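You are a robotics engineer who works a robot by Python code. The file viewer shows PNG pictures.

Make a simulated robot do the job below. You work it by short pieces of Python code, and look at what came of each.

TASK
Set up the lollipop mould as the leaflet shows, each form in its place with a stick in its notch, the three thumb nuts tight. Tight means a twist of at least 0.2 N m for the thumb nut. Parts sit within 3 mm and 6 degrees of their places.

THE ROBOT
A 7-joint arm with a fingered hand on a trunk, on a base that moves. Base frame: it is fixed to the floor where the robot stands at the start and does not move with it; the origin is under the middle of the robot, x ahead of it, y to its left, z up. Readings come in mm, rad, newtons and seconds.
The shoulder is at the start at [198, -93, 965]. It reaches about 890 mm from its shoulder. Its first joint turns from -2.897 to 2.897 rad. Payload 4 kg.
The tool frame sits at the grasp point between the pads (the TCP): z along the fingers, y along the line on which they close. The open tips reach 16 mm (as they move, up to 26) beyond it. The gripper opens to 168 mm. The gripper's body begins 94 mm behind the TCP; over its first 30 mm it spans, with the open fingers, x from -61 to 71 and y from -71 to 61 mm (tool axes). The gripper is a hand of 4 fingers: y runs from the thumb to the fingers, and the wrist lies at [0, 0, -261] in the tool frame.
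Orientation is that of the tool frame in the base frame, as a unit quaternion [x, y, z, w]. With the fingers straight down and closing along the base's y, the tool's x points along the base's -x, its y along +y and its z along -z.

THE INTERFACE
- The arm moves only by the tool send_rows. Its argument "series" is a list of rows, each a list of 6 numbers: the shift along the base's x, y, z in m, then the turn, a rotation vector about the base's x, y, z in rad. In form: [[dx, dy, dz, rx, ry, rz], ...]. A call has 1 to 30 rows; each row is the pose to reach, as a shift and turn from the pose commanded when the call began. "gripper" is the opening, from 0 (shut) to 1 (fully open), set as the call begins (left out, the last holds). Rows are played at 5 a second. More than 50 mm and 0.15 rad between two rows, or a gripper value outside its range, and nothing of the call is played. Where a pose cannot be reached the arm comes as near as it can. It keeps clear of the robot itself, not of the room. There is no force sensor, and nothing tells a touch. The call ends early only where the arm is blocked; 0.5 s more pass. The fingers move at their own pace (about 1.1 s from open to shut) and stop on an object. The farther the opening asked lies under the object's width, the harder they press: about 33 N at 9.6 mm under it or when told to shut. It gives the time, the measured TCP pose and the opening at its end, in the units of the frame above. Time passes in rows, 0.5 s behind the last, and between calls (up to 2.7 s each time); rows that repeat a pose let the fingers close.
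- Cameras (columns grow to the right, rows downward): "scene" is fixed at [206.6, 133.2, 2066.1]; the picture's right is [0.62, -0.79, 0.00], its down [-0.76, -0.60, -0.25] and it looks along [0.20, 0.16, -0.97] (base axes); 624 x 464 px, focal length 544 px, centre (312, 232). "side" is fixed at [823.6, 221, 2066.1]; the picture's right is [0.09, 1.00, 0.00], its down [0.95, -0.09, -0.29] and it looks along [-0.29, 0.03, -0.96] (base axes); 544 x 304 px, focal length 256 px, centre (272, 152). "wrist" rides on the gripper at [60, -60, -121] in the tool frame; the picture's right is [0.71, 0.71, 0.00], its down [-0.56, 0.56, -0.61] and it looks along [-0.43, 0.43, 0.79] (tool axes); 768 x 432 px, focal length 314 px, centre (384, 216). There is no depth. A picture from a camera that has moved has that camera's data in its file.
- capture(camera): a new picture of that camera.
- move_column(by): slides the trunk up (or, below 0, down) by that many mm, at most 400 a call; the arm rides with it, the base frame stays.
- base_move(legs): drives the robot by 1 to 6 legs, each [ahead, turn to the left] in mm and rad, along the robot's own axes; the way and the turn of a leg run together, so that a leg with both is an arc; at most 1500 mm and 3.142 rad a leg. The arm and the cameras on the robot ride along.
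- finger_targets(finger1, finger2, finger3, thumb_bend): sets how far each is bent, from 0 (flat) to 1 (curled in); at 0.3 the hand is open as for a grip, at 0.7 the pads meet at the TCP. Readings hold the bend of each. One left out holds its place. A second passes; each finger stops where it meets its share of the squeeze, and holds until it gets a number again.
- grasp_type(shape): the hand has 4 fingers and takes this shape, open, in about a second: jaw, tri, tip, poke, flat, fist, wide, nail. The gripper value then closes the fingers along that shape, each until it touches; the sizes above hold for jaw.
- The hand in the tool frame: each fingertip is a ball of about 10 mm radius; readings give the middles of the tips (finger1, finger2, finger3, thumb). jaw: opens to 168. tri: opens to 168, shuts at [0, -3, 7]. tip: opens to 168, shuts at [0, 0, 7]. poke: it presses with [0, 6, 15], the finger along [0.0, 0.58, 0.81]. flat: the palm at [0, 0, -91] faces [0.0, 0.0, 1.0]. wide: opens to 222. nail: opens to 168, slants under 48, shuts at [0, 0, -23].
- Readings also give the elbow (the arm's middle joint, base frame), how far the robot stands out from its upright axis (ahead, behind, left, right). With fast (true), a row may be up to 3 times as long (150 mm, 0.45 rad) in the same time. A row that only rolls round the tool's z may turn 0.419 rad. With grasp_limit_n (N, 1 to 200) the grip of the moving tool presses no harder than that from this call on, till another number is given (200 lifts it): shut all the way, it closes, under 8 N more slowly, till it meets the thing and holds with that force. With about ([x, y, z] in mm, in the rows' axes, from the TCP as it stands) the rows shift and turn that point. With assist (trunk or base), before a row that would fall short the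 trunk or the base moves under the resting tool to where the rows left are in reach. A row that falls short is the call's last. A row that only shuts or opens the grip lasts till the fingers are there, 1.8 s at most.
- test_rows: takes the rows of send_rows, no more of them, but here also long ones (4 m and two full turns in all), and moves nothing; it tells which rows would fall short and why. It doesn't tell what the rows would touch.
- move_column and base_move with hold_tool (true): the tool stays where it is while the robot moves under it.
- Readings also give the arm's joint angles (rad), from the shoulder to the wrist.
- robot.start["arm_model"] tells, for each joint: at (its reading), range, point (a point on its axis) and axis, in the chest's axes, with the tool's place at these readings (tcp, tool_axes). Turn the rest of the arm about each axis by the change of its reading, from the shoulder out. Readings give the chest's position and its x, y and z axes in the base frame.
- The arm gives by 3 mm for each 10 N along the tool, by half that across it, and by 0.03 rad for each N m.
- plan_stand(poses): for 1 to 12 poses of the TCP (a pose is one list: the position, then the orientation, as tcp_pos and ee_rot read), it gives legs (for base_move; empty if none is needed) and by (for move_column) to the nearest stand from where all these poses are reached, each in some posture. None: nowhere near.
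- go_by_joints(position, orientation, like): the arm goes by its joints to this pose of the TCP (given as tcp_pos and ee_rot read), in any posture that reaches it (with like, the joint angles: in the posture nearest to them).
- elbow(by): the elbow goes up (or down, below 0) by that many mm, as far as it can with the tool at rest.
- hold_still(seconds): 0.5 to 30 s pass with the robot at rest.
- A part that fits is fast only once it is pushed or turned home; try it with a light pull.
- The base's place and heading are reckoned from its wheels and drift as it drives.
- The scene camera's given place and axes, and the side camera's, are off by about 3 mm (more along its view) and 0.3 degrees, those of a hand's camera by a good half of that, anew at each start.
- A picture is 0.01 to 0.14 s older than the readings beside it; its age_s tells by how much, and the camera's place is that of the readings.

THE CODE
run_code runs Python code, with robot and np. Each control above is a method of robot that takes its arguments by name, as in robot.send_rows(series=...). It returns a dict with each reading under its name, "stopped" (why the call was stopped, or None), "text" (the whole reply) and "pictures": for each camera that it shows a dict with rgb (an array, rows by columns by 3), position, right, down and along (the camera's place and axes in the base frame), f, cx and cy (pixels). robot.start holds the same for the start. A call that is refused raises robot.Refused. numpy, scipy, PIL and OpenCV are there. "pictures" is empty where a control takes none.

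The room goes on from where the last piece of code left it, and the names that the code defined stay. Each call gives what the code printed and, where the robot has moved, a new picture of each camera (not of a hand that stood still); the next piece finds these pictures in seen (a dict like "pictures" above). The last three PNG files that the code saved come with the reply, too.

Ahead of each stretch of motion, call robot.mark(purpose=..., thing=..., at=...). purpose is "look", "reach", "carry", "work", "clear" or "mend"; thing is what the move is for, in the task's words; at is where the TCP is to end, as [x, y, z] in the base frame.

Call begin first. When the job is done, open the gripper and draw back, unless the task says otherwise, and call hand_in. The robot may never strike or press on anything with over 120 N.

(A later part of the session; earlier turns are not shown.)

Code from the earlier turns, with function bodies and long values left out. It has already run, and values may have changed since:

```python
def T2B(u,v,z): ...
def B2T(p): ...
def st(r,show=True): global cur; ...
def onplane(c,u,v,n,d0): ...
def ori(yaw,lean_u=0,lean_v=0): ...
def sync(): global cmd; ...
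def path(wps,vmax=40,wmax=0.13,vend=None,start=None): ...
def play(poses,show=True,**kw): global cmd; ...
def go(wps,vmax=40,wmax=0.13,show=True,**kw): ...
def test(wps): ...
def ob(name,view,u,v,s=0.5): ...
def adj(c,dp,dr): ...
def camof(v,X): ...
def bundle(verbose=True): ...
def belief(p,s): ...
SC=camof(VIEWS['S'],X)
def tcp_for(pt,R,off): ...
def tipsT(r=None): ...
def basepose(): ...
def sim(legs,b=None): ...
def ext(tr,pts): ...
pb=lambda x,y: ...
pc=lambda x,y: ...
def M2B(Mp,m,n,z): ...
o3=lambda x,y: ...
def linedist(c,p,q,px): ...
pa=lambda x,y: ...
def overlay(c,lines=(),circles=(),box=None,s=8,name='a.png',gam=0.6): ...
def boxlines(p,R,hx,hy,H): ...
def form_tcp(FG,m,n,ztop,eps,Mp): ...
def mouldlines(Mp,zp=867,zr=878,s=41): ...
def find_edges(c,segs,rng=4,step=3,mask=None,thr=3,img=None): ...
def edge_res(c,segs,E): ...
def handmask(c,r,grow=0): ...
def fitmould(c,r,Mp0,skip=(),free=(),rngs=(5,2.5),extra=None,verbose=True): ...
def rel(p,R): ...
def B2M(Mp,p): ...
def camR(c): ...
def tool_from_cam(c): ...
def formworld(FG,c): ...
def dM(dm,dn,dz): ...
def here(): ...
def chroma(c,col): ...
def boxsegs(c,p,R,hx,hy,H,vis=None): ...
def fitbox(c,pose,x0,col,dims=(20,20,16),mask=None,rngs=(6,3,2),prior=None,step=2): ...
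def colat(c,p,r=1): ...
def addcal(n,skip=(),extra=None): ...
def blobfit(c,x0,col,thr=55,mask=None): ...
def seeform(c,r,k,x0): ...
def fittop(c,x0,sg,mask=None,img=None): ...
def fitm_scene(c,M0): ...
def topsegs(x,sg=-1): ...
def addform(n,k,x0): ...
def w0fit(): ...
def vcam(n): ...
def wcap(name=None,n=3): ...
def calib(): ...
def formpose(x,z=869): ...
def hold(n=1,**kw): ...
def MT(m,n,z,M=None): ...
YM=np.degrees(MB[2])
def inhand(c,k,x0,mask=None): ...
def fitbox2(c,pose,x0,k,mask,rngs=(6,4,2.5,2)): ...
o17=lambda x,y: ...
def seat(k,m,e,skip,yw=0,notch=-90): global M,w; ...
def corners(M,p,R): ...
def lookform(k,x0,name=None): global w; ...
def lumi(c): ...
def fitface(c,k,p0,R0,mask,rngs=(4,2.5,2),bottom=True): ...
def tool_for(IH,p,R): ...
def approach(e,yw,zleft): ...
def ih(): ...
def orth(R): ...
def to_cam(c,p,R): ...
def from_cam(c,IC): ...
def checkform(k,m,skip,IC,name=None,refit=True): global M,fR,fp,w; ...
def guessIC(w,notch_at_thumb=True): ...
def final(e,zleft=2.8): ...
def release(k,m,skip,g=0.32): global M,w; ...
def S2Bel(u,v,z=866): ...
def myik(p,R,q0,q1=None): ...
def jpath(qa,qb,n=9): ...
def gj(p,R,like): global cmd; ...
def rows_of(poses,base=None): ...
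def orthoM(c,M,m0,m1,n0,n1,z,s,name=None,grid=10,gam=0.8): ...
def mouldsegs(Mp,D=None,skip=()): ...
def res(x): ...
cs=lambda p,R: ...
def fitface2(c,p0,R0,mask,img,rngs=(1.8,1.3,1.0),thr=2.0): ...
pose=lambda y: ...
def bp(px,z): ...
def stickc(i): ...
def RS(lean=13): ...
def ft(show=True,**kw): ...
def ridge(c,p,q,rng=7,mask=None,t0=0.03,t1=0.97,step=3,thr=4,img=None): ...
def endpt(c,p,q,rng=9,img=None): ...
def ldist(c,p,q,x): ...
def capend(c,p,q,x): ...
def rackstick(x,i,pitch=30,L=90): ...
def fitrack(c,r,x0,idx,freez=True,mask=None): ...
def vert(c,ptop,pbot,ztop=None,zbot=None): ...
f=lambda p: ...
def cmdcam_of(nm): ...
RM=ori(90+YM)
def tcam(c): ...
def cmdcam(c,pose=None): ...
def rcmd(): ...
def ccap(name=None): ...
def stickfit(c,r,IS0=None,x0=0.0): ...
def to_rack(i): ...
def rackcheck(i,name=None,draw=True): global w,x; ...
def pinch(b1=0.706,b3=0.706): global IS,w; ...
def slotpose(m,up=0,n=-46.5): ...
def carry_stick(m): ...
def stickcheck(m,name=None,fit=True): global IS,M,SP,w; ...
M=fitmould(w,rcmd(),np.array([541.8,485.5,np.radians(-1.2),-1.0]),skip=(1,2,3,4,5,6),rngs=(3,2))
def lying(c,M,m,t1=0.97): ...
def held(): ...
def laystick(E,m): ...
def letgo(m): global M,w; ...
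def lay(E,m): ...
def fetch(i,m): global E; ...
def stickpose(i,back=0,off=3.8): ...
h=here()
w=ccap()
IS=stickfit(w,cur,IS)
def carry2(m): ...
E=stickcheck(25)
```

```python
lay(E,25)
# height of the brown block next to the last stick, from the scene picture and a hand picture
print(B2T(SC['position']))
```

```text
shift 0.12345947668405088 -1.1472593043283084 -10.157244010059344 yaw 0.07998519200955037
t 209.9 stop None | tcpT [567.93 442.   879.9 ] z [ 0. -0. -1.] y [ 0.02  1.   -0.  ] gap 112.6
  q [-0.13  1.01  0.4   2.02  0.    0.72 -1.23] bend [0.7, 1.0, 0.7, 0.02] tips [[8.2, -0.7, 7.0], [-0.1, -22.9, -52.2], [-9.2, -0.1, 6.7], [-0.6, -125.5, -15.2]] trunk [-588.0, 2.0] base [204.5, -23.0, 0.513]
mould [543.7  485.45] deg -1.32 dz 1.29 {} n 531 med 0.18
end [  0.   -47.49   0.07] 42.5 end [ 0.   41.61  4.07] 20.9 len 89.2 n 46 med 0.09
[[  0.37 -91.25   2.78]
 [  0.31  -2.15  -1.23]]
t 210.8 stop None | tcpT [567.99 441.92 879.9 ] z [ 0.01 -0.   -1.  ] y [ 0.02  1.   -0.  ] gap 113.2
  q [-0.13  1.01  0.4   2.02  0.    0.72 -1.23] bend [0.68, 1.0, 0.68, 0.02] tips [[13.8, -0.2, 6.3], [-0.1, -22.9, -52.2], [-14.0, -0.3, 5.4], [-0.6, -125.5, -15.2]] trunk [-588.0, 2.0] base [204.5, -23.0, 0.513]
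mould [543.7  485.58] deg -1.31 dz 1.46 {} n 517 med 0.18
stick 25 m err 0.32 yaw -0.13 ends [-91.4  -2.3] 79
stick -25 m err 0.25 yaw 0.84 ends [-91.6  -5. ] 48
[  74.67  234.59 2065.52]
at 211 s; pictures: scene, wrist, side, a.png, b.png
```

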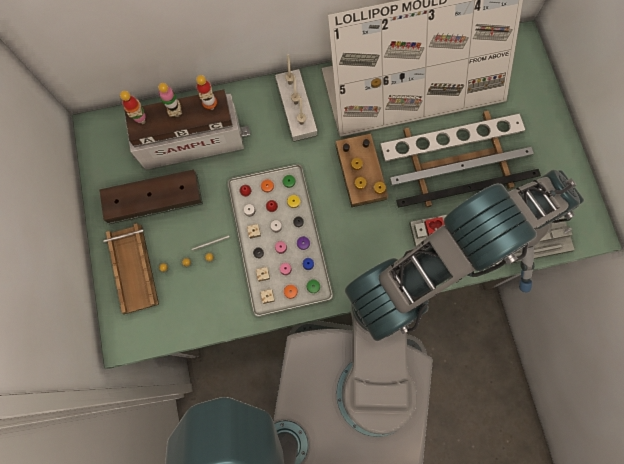

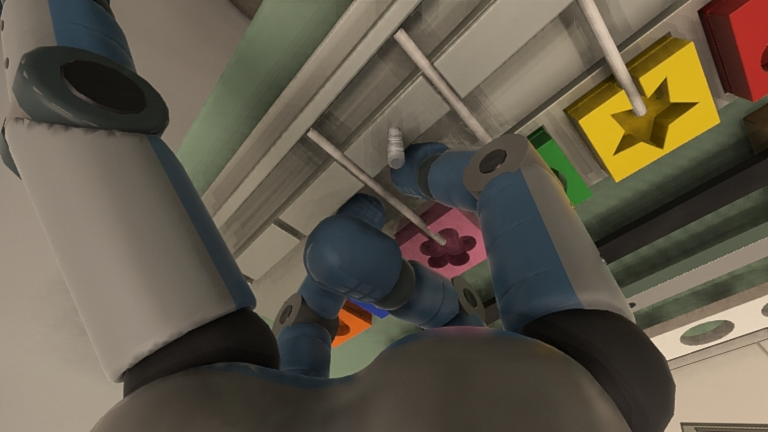

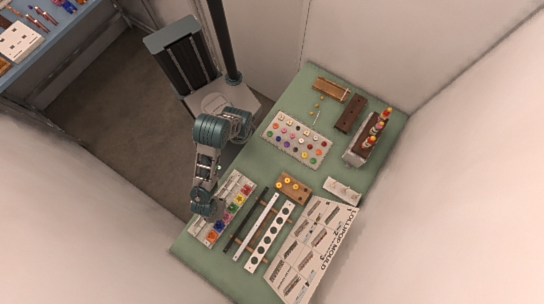

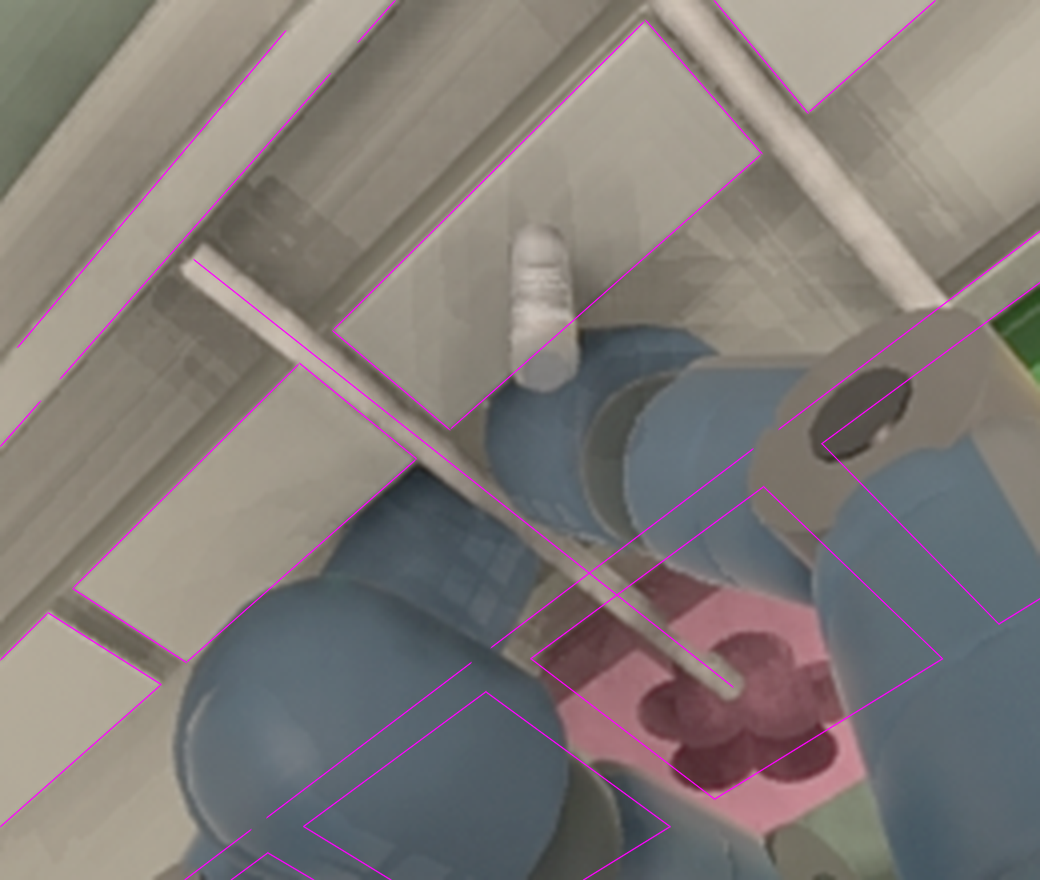

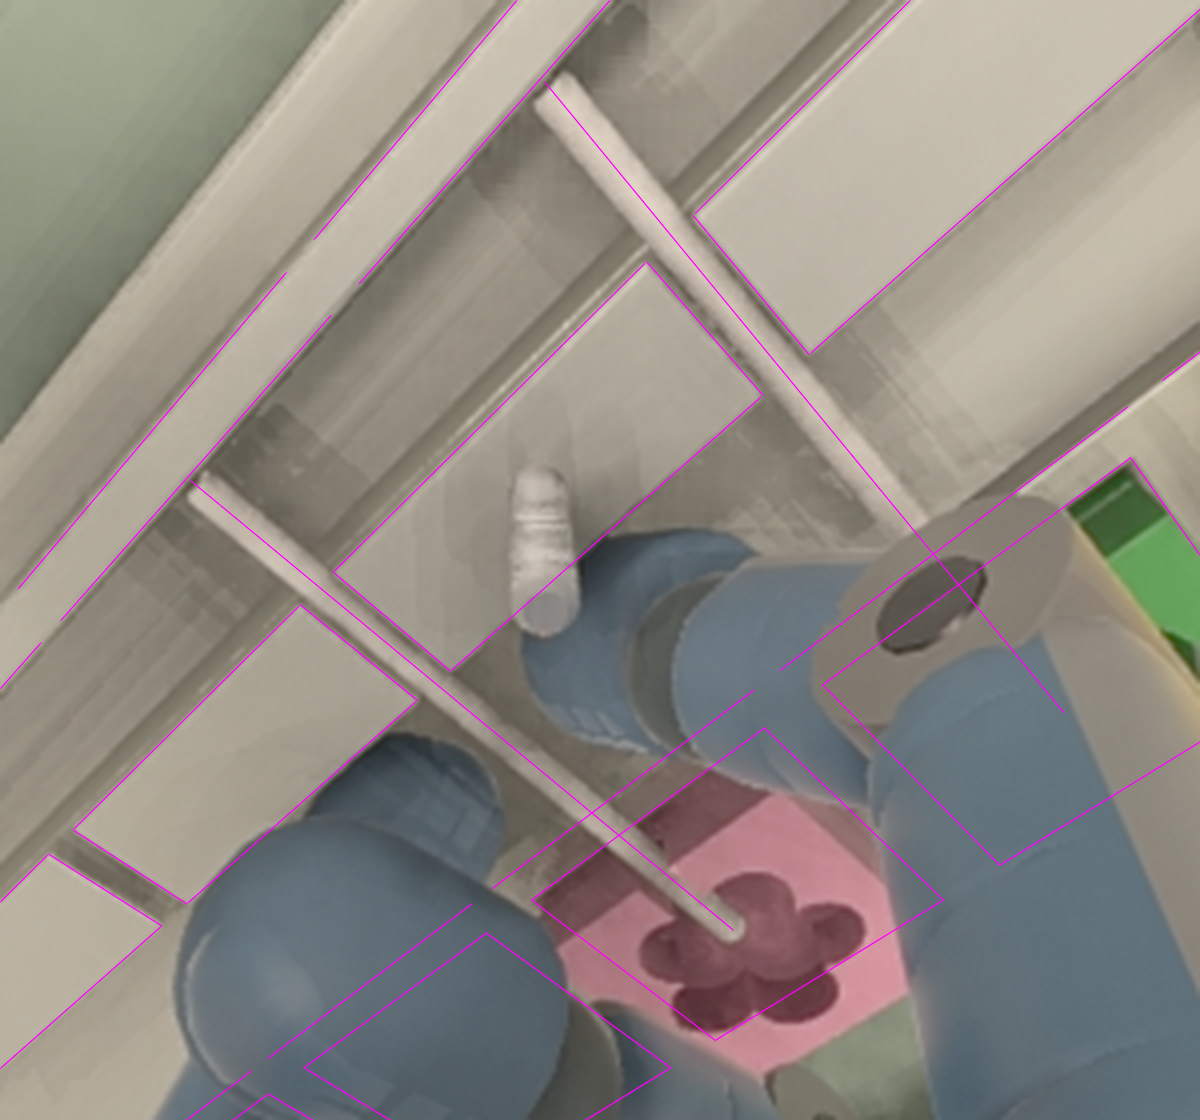

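```python
to_rack(6);c_=rackcheck(6)
if abs(c_[0])<1.2 and abs(c_[1]+3.8)<2: pinch(0.709,0.709)
```

```text
t 216.4 stop None | tcpT [-278.81  621.53  877.4 ] z [-0.    0.05 -1.  ] y [-1.   -0.07 -0.  ] gap 113.2
  q [-1.33  0.18  0.82  1.3   0.06  0.99 -0.91] bend [0.68, 1.0, 0.68, 0.02] tips [[13.8, -0.2, 6.3], [-0.1, -22.9, -52.2], [-14.0, -0.3, 5.4], [-0.6, -125.5, -15.2]] trunk [-588.0, 2.0] base [204.5, -23.0, 0.513]
rack [-268.64  531.23  873.9 ] 3.53 37 0.08 [(6, 1, np.float64(-2.9)), (6, -1, np.float64(-0.0))] [(6, np.float64(0.03))]
stick in tool [-0.07 40.5   3.5 ] [  0.27 -49.5    3.49]
t 217.6 stop None | tcpT [-279.24  621.43  877.5 ] z [-0.    0.05 -1.  ] y [-1.   -0.07 -0.  ] gap 112.8
  q [-1.33  0.18  0.82  1.3   0.06  0.99 -0.91] bend [0.7, 1.0, 0.7, 0.02] tips [[9.3, 0.4, 7.0], [-0.1, -22.9, -52.2], [-8.6, 0.8, 7.9], [-0.6, -125.5, -15.2]] trunk [-588.0, 2.0] base [204.5, -23.0, 0.513]
end [  0.   -48.35   4.41] 42.7 end [ 0.   40.86  3.95] 30.6 len 89.2 n 48 med 0.12
at 218 s; pictures: scene, wrist, side, a.png
```

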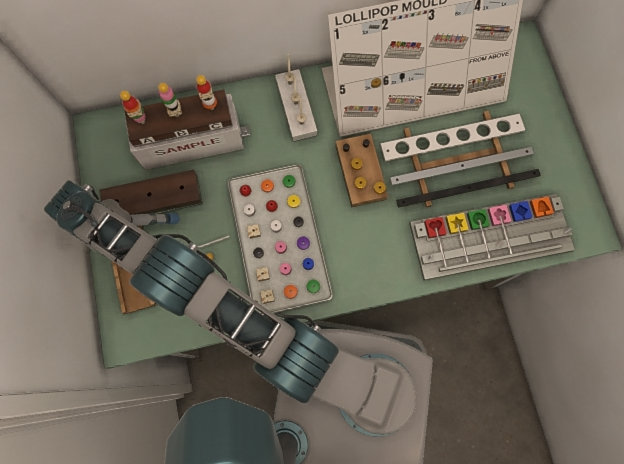

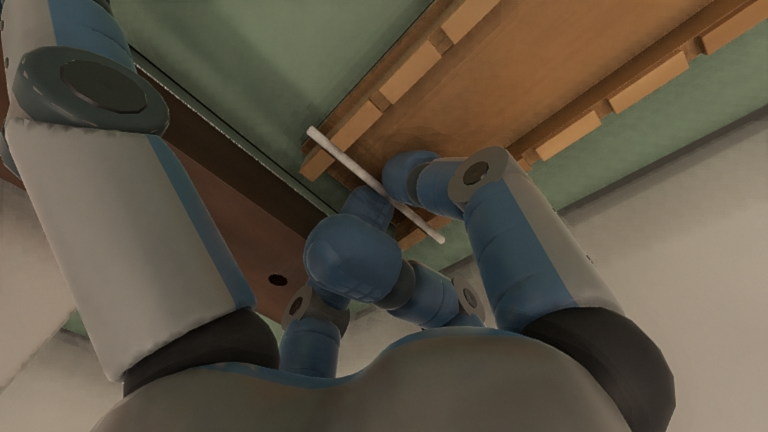

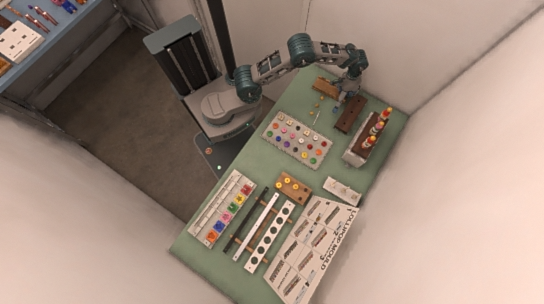

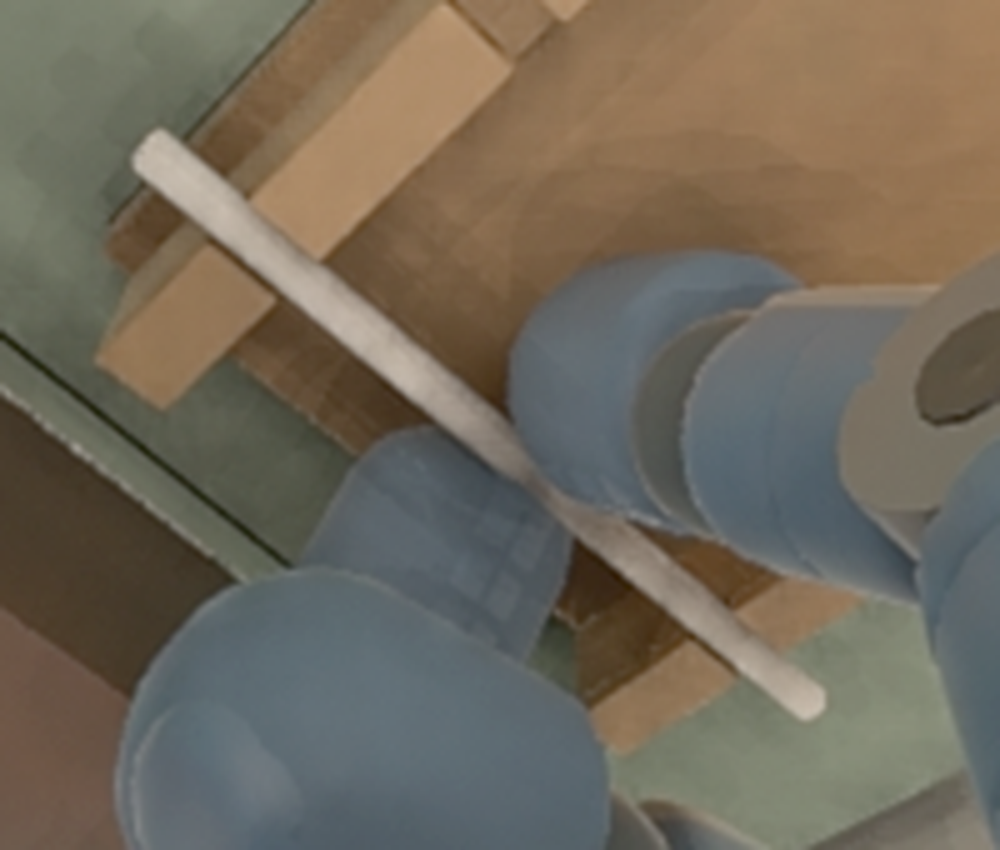

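```python
robot.mark(purpose='carry',thing='stick',at=T2B(*slotpose(75,2)).round().tolist())
hv=slotpose(75,12,-44.2);h=here()
pre=[(T2B(*(h+d)),cmd[1]) for d in([0,0,3],[0,0,10],[1,0,20])]
ps=path([(h+[8,-3,38],cmd[1]),(h+[50,-12,60],ori(181)),((-40,592,952),ori(164)),((190,578,955),ori(132)),((430,540,953),ori(104)),(hv+[-48,34,52],ori(93)),(hv+[-4,3,24],ori(90+YM+0.5)),(hv,RM)],44,0.13,start=pre[-1])
print(len(pre+ps))
play(pre+ps)
E=stickcheck(75)
```

```text
27
t 223.5 stop None | tcpT [619.54 440.27 891.9 ] z [ 0.   -0.01 -1.  ] y [ 0.02  1.   -0.01] gap 112.4
  q [-0.02  0.93  0.48  1.84  0.01  0.83 -1.25] bend [0.7, 1.0, 0.7, 0.02] tips [[9.3, -0.3, 5.2], [-0.1, -22.9, -52.2], [-10.1, -0.2, 7.1], [-0.6, -125.5, -15.2]] trunk [-588.0, 2.0] base [204.5, -23.0, 0.513]
mould [542.11 487.25] deg -1.28 dz 0.94 {} n 497 med 0.23
end [  0.   -48.1    1.04] 41.7 end [ 0.   40.38  0.83] 60.2 len 88.5 n 50 med 0.09
[[  1.87 -92.02  12.32]
 [  1.75  -3.55  12.53]]
at 223 s; pictures: scene, wrist, side, a.png
```

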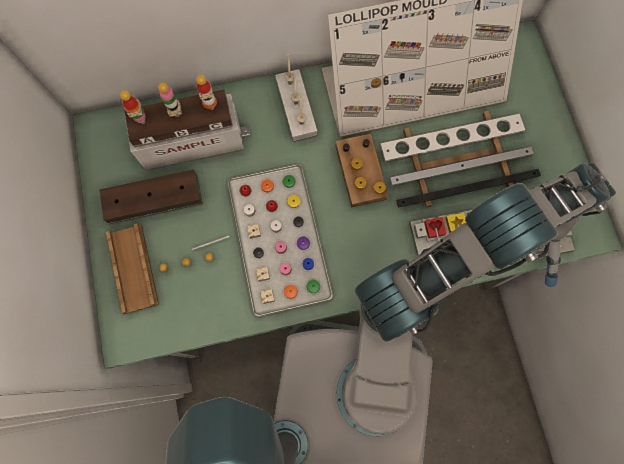

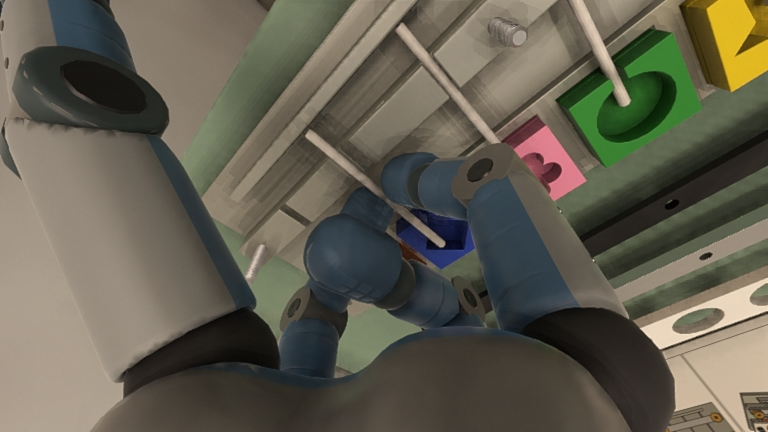

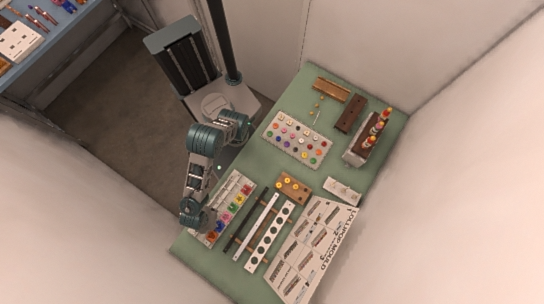

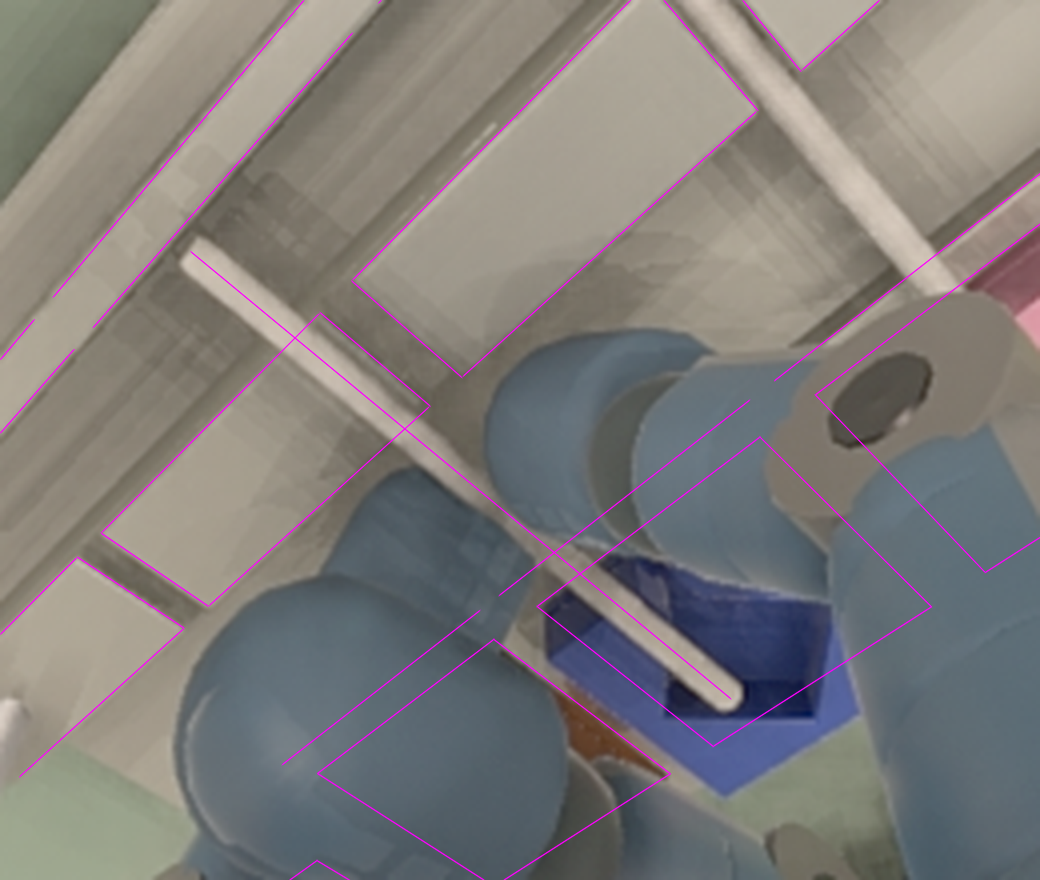

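```python
h=here()+dM(-0.9,0,0)
play([(T2B(*(h+[0,0,-2.5])),cmd[1]),(T2B(*(h+[0,0,-6])),cmd[1])])
E=stickcheck(75)
```

```text
t 224.3 stop None | tcpT [616.66 442.17 884.8 ] z [ 0.   -0.01 -1.  ] y [ 0.02  1.   -0.01] gap 112.4
  q [-0.03  0.93  0.49  1.85  0.01  0.81 -1.25] bend [0.7, 1.0, 0.7, 0.02] tips [[9.3, -0.3, 5.2], [-0.1, -22.9, -52.2], [-10.1, -0.2, 7.1], [-0.6, -125.5, -15.2]] trunk [-588.0, 2.0] base [204.5, -23.0, 0.513]
mould [543.22 486.28] deg -1.35 dz 0.70 {} n 490 med 0.21
end [  0.   -48.1    0.98] 41.1 end [ 0.   40.38  0.83] 55.1 len 88.5 n 49 med 0.08
[[ -0.04 -90.99   6.62]
 [ -0.28  -2.52   6.78]]
at 224 s; pictures: scene, wrist, side, a.png
```

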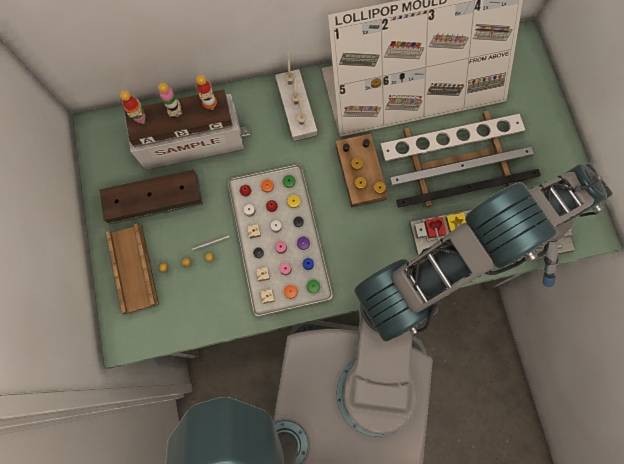

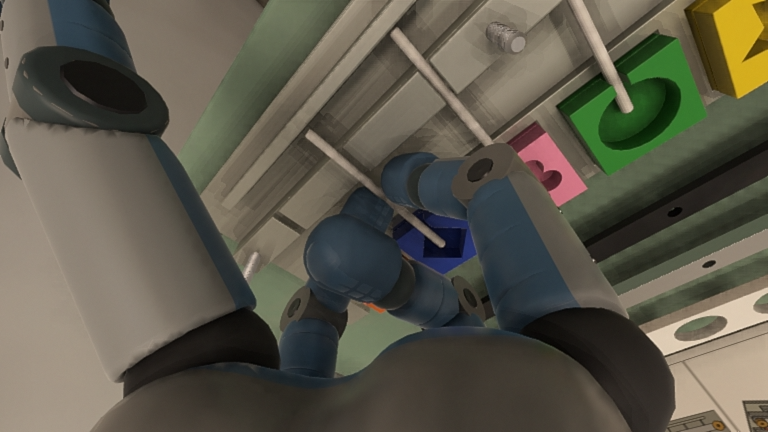

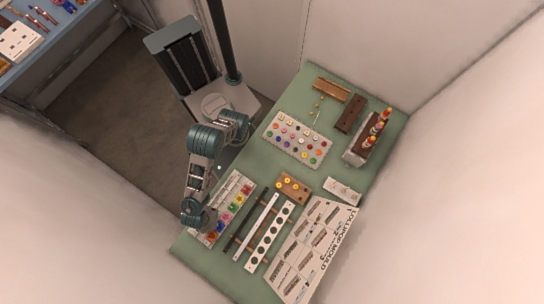

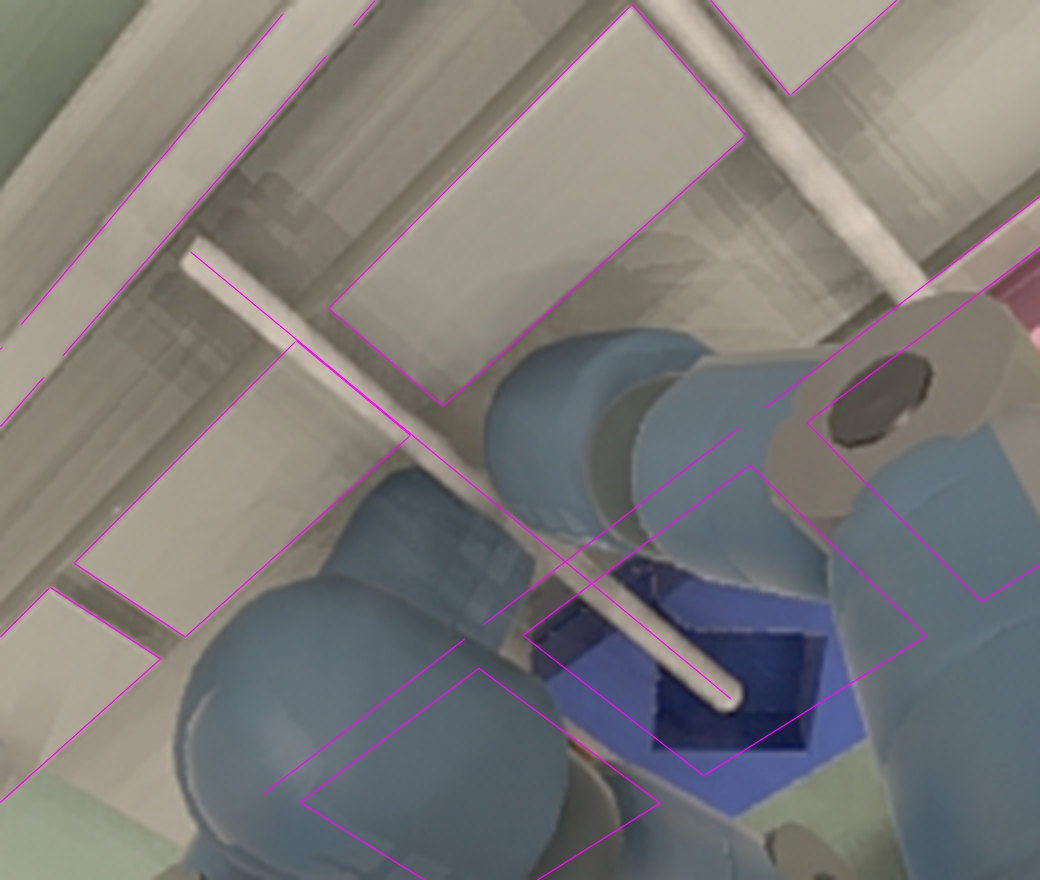

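```python
h=here()+dM(0.1,-0.2,0);dz=B2M(M,cmd[0])[2]-879.5;print(dz)
play([(T2B(*(h+[0,0,-dz*0.55])),cmd[1]),(T2B(*(h+[0,0,-dz])),cmd[1])])
E=stickcheck(75)
if abs(E[:,0]).max()<1.5 and E[:,2].max()<3.8 and -92.0<E[0,1]<-90.3: letgo(75)
```

```text
4.603036298692928
t 225.1 stop None | tcpT [617.25 443.18 879.4 ] z [ 0.   -0.01 -1.  ] y [ 0.02  1.   -0.01] gap 112.4
  q [-0.03  0.93  0.5   1.85  0.01  0.8  -1.25] bend [0.7, 1.0, 0.7, 0.02] tips [[9.3, -0.3, 5.2], [-0.1, -22.9, -52.2], [-10.1, -0.2, 7.1], [-0.6, -125.5, -15.2]] trunk [-588.0, 2.0] base [204.5, -23.0, 0.513]
mould [543.48 485.63] deg -1.31 dz 0.68 {} n 503 med 0.24
end [  0.   -47.99   0.62] 37.7 end [ 0.   40.13  1.19] 47.1 len 88.1 n 49 med 0.09
[[ -0.28 -90.49   2.4 ]
 [ -0.45  -2.37   1.83]]
t 225.9 stop None | tcpT [617.39 443.16 879.6 ] z [ 0.   -0.01 -1.  ] y [ 0.02  1.   -0.01] gap 113.5
  q [-0.03  0.93  0.5   1.85  0.01  0.79 -1.25] bend [0.68, 1.0, 0.68, 0.02] tips [[15.2, 0.5, 7.2], [-0.1, -22.9, -52.2], [-14.4, 0.8, 7.2], [-0.6, -125.5, -15.2]] trunk [-588.0, 2.0] base [204.5, -23.0, 0.513]
mould [543.22 485.53] deg -1.35 dz 0.36 {} n 502 med 0.22
stick 75 m err -0.07 yaw -0.27 ends [-90.   -0.7] 78
stick 25 m err 0.27 yaw -0.05 ends [-91.5  -5.3] 48
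at 226 s; pictures: scene, wrist, side, a.png, b.png
```

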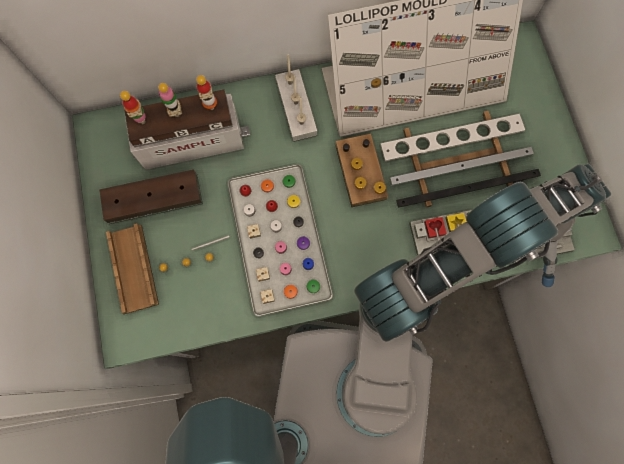

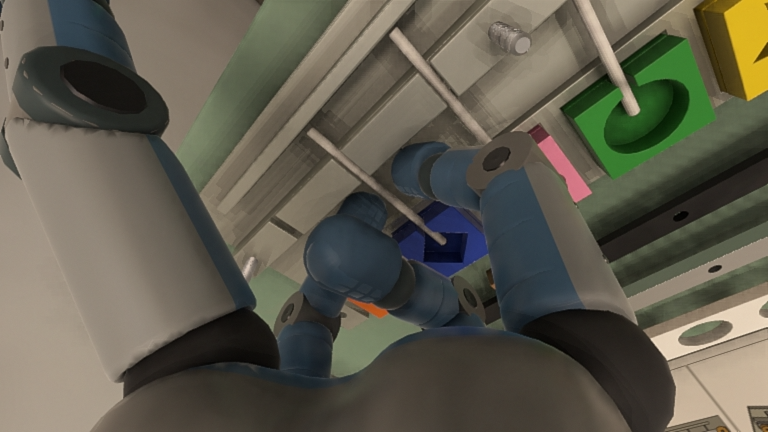

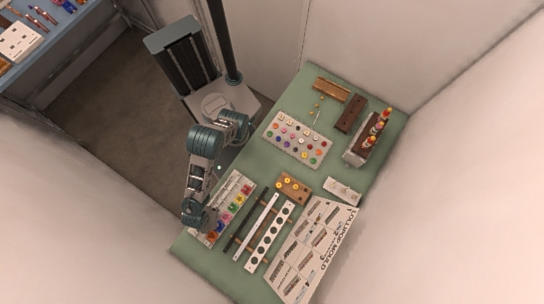

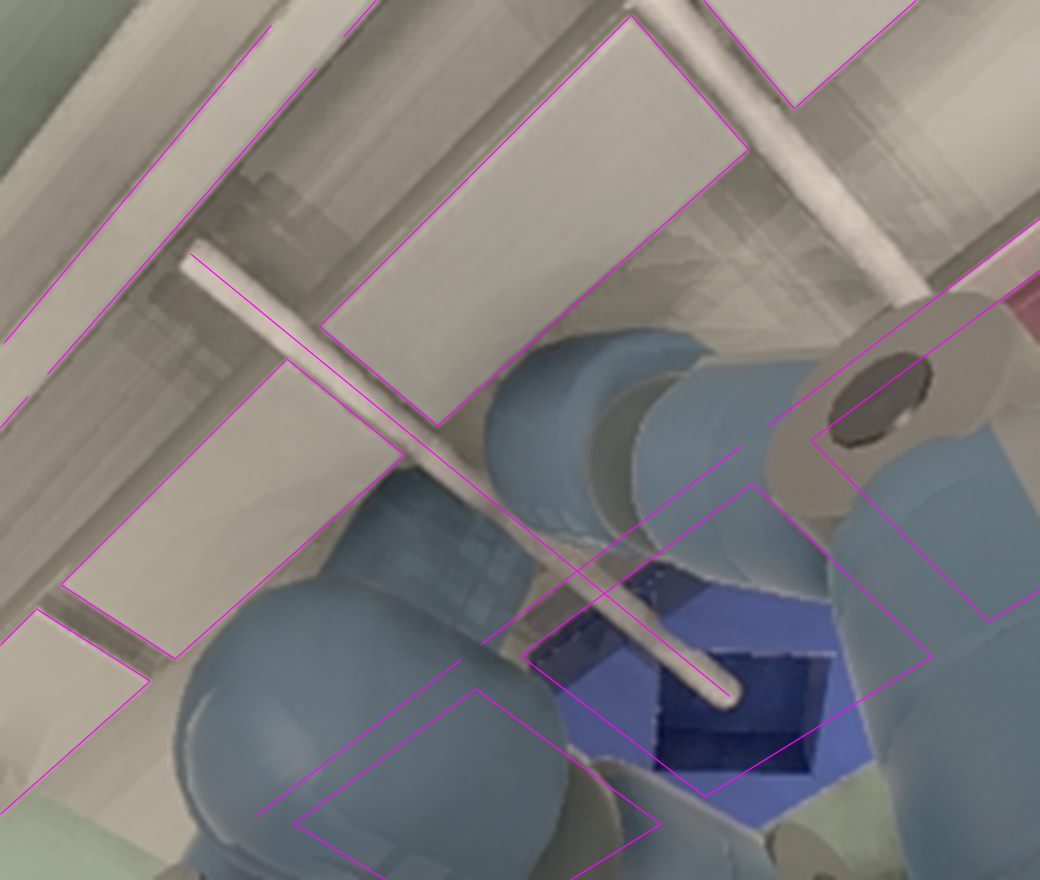

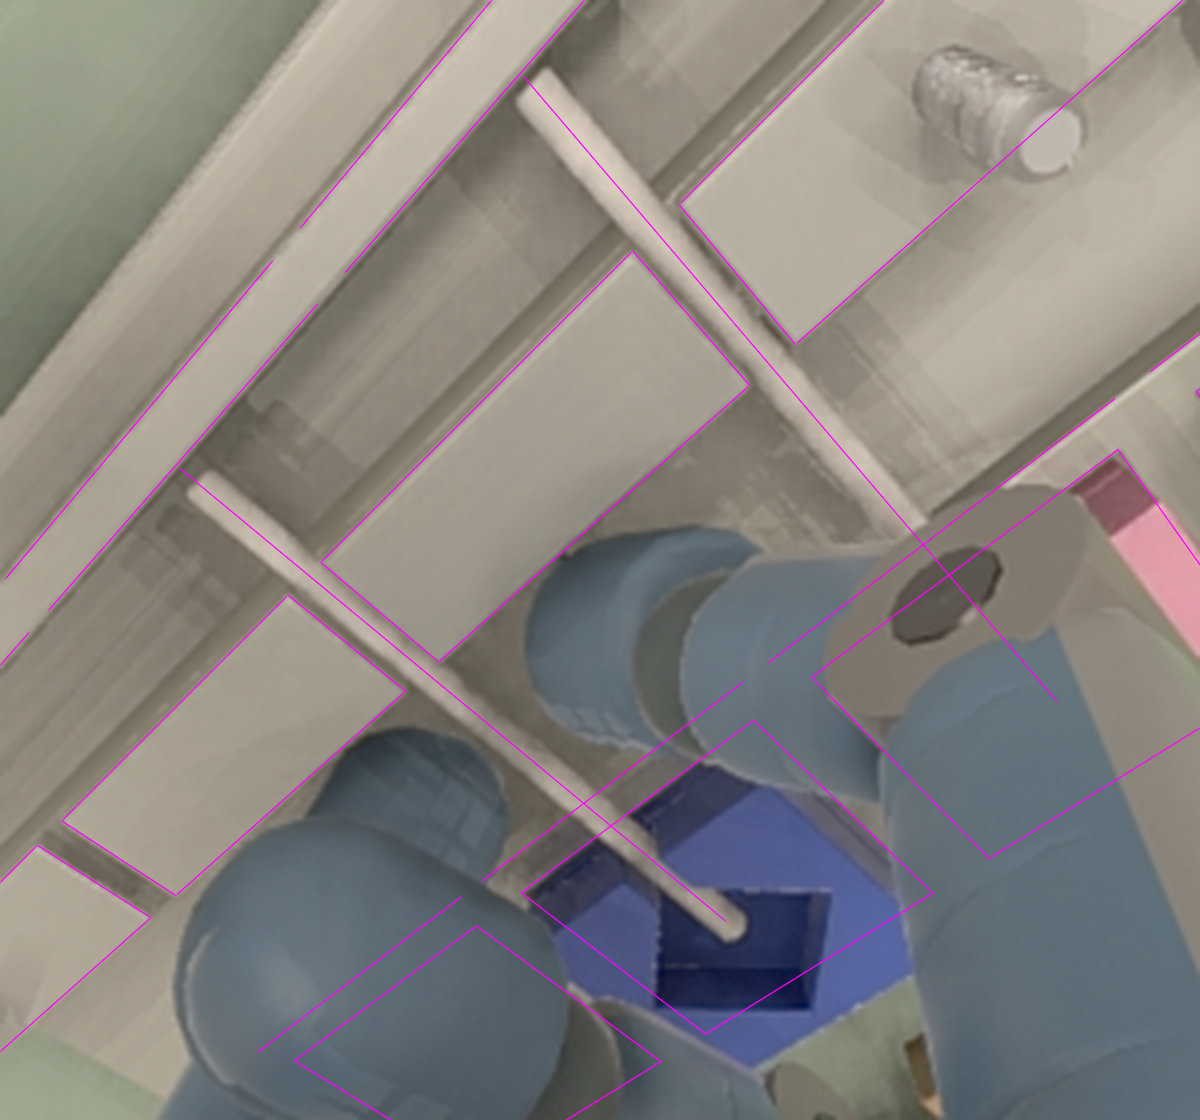

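```python
robot.mark(purpose='mend',thing='stick',at=T2B(*(here()+dM(0,-1.7,0))).round().tolist())
ft(finger1=0.704,finger3=0.704)
h=here()+dM(0,-1.7,0)
play([(T2B(*h),cmd[1])])
w=ccap();M=fitmould(w,rcmd(),M,skip=(1,2,3,4,5,6),rngs=(3.5,2));L=[lying(w,M,75,0.4),lying(w,M,25,0.5)]
overlay(w,[s[:2] for s in mouldsegs(M)]+L,[],(260,10,560,290),4,'a.png')
```

```text
t 227.2 stop None | tcpT [617.47 443.23 879.6 ] z [ 0.   -0.01 -1.  ] y [ 0.02  1.   -0.01] gap 112.9
  q [-0.03  0.93  0.5   1.85  0.01  0.8  -1.25] bend [0.7, 1.0, 0.7, 0.02] tips [[10.2, -0.4, 7.5], [-0.1, -22.9, -52.2], [-9.3, -0.2, 7.7], [-0.6, -125.5, -15.2]] trunk [-588.0, 2.0] base [204.5, -23.0, 0.513]
t 227.8 stop None | tcpT [617.82 440.14 880.4 ] z [ 0. -0. -1.] y [ 0.02  1.   -0.  ] gap 112.8
  q [-0.03  0.93  0.5   1.85  0.    0.79 -1.25] bend [0.7, 1.0, 0.7, 0.02] tips [[10.2, -0.4, 7.5], [-0.1, -22.9, -52.2], [-10.3, 0.2, 6.7], [-0.6, -125.5, -15.2]] trunk [-588.0, 2.0] base [204.5, -23.0, 0.513]
mould [543.41 485.57] deg -1.36 dz 0.88 {} n 493 med 0.22
stick 75 m err 0.81 yaw 1.42 ends [-91.7  -2.1] 33
stick 25 m err 0.26 yaw -0.09 ends [-91.4  -1.3] 48
at 228 s; pictures: scene, wrist, side, a.png
```

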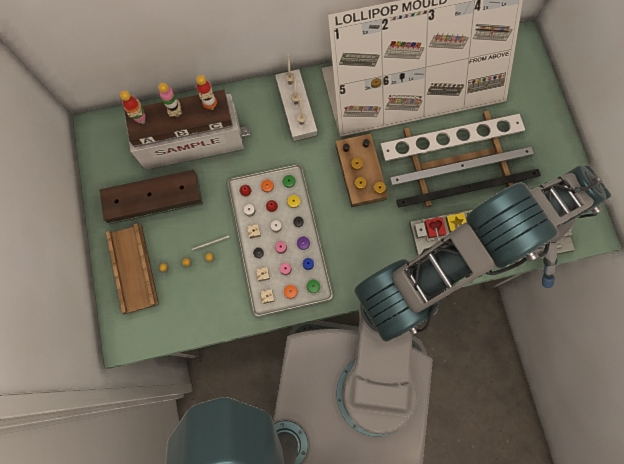

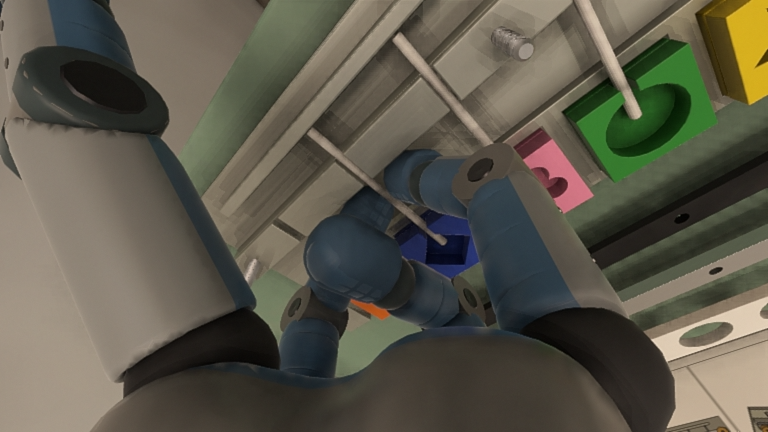

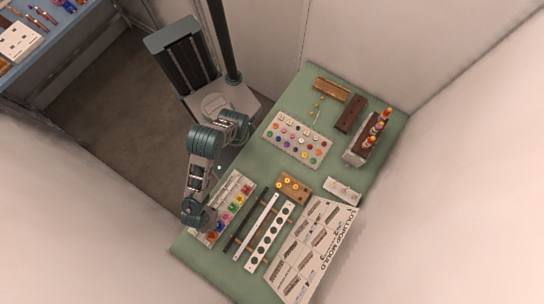

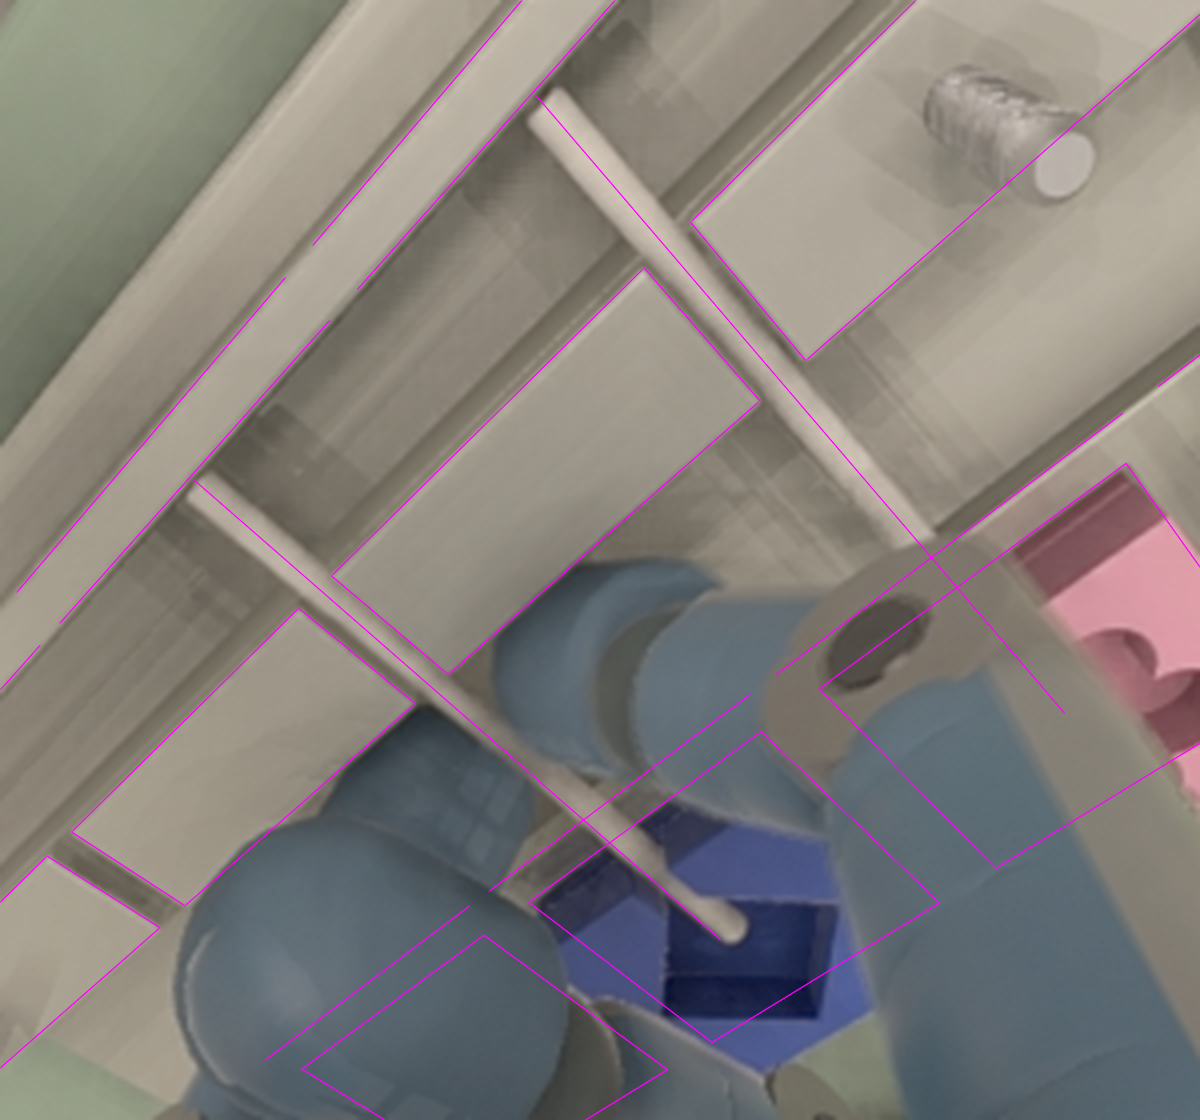

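```python
letgo(75)
h=here()
go([(h+[0,0,24],cmd[1]),(h+[-14,16,66],ori(90))],vmax=30)
robot.mark(purpose='mend',thing='fallen stick',at=T2B(-85,570,850).round().tolist())
r=robot.grasp_type(shape='nail');st(r);print(r['text'])
```

```text
t 229.3 stop None | tcpT [619.1  440.16 881.1 ] z [ 0.01 -0.   -1.  ] y [ 0.02  1.   -0.  ] gap 113.2
  q [-0.03  0.93  0.5   1.85  0.01  0.79 -1.25] bend [0.68, 1.0, 0.7, 0.02] tips [[12.6, -0.1, 6.6], [-0.1, -22.9, -52.2], [-8.3, -0.2, 7.6], [-0.6, -125.5, -15.2]] trunk [-588.0, 2.0] base [204.5, -23.0, 0.513]
mould [541.97 486.27] deg -1.37 dz 0.36 {} n 485 med 0.22
stick 75 m err -0.54 yaw -0.78 ends [-91.7  -2.5] 64
stick 25 m err 0.24 yaw -0.09 ends [-91.5  -5.1] 48
t 230.8 stop None | tcpT [601.67 455.84 946.3 ] z [-0. -0. -1.] y [ 0.  1. -0.] gap 113.2
  q [-0.04  0.9   0.34  1.82  0.    0.98 -1.22] bend [0.68, 1.0, 0.68, 0.02] tips [[12.6, -0.1, 6.6], [-0.1, -22.9, -52.2], [-14.7, 0.5, 7.1], [-0.6, -125.5, -15.2]] trunk [-588.0, 2.0] base [204.5, -23.0, 0.513]
t 231.7 stop None | tcpT [602.  455.6 946.1] z [-0. -0. -1.] y [ 0.  1. -0.] gap 167.5
  q [-0.04  0.9   0.34  1.82  0.    0.98 -1.22] bend [0.13, 0.33, 0.12, 0.3] tips [[115.3, -0.8, -4.9], [0.1, 86.9, 8.7], [-115.8, 0.7, -5.7], [0.1, -94.6, 7.4]] trunk [-588.0, 2.0] base [204.5, -23.0, 0.513]
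time: 231.7
tcp_pos: [754.2, -34.0, 946.1]
ee_rot: [0.341, 0.94, 0.0, -0.001]
finger_gap: 167.5
shape: nail
bend: [0.13, 0.33, 0.12, 0.3]
fingertips: [[115.3, -0.8, -4.9], [0.1, 86.9, 8.7], [-115.8, 0.7, -5.7], [0.1, -94.6, 7.4]]
joint angles: [-0.044, 0.904, 0.344, 1.822, 0.0, 0.979, -1.223]
elbow: [514.5, 56.2, 1340.0]
trunk travel left (down, up): [-588.0, 2.0]
robot x, y, heading: [204.5, -23.0, 0.513]
stands out: [568.0, 262.0, 267.0, 404.0]
chest position: [204.6, -20.8, 1102.8]
chest axes: [[0.8722, 0.4892, 0.0], [-0.4892, 0.8722, 0.0], [0.0, 0.0, 1.0]]
at 232 s; pictures: scene, wrist, side, b.png
```

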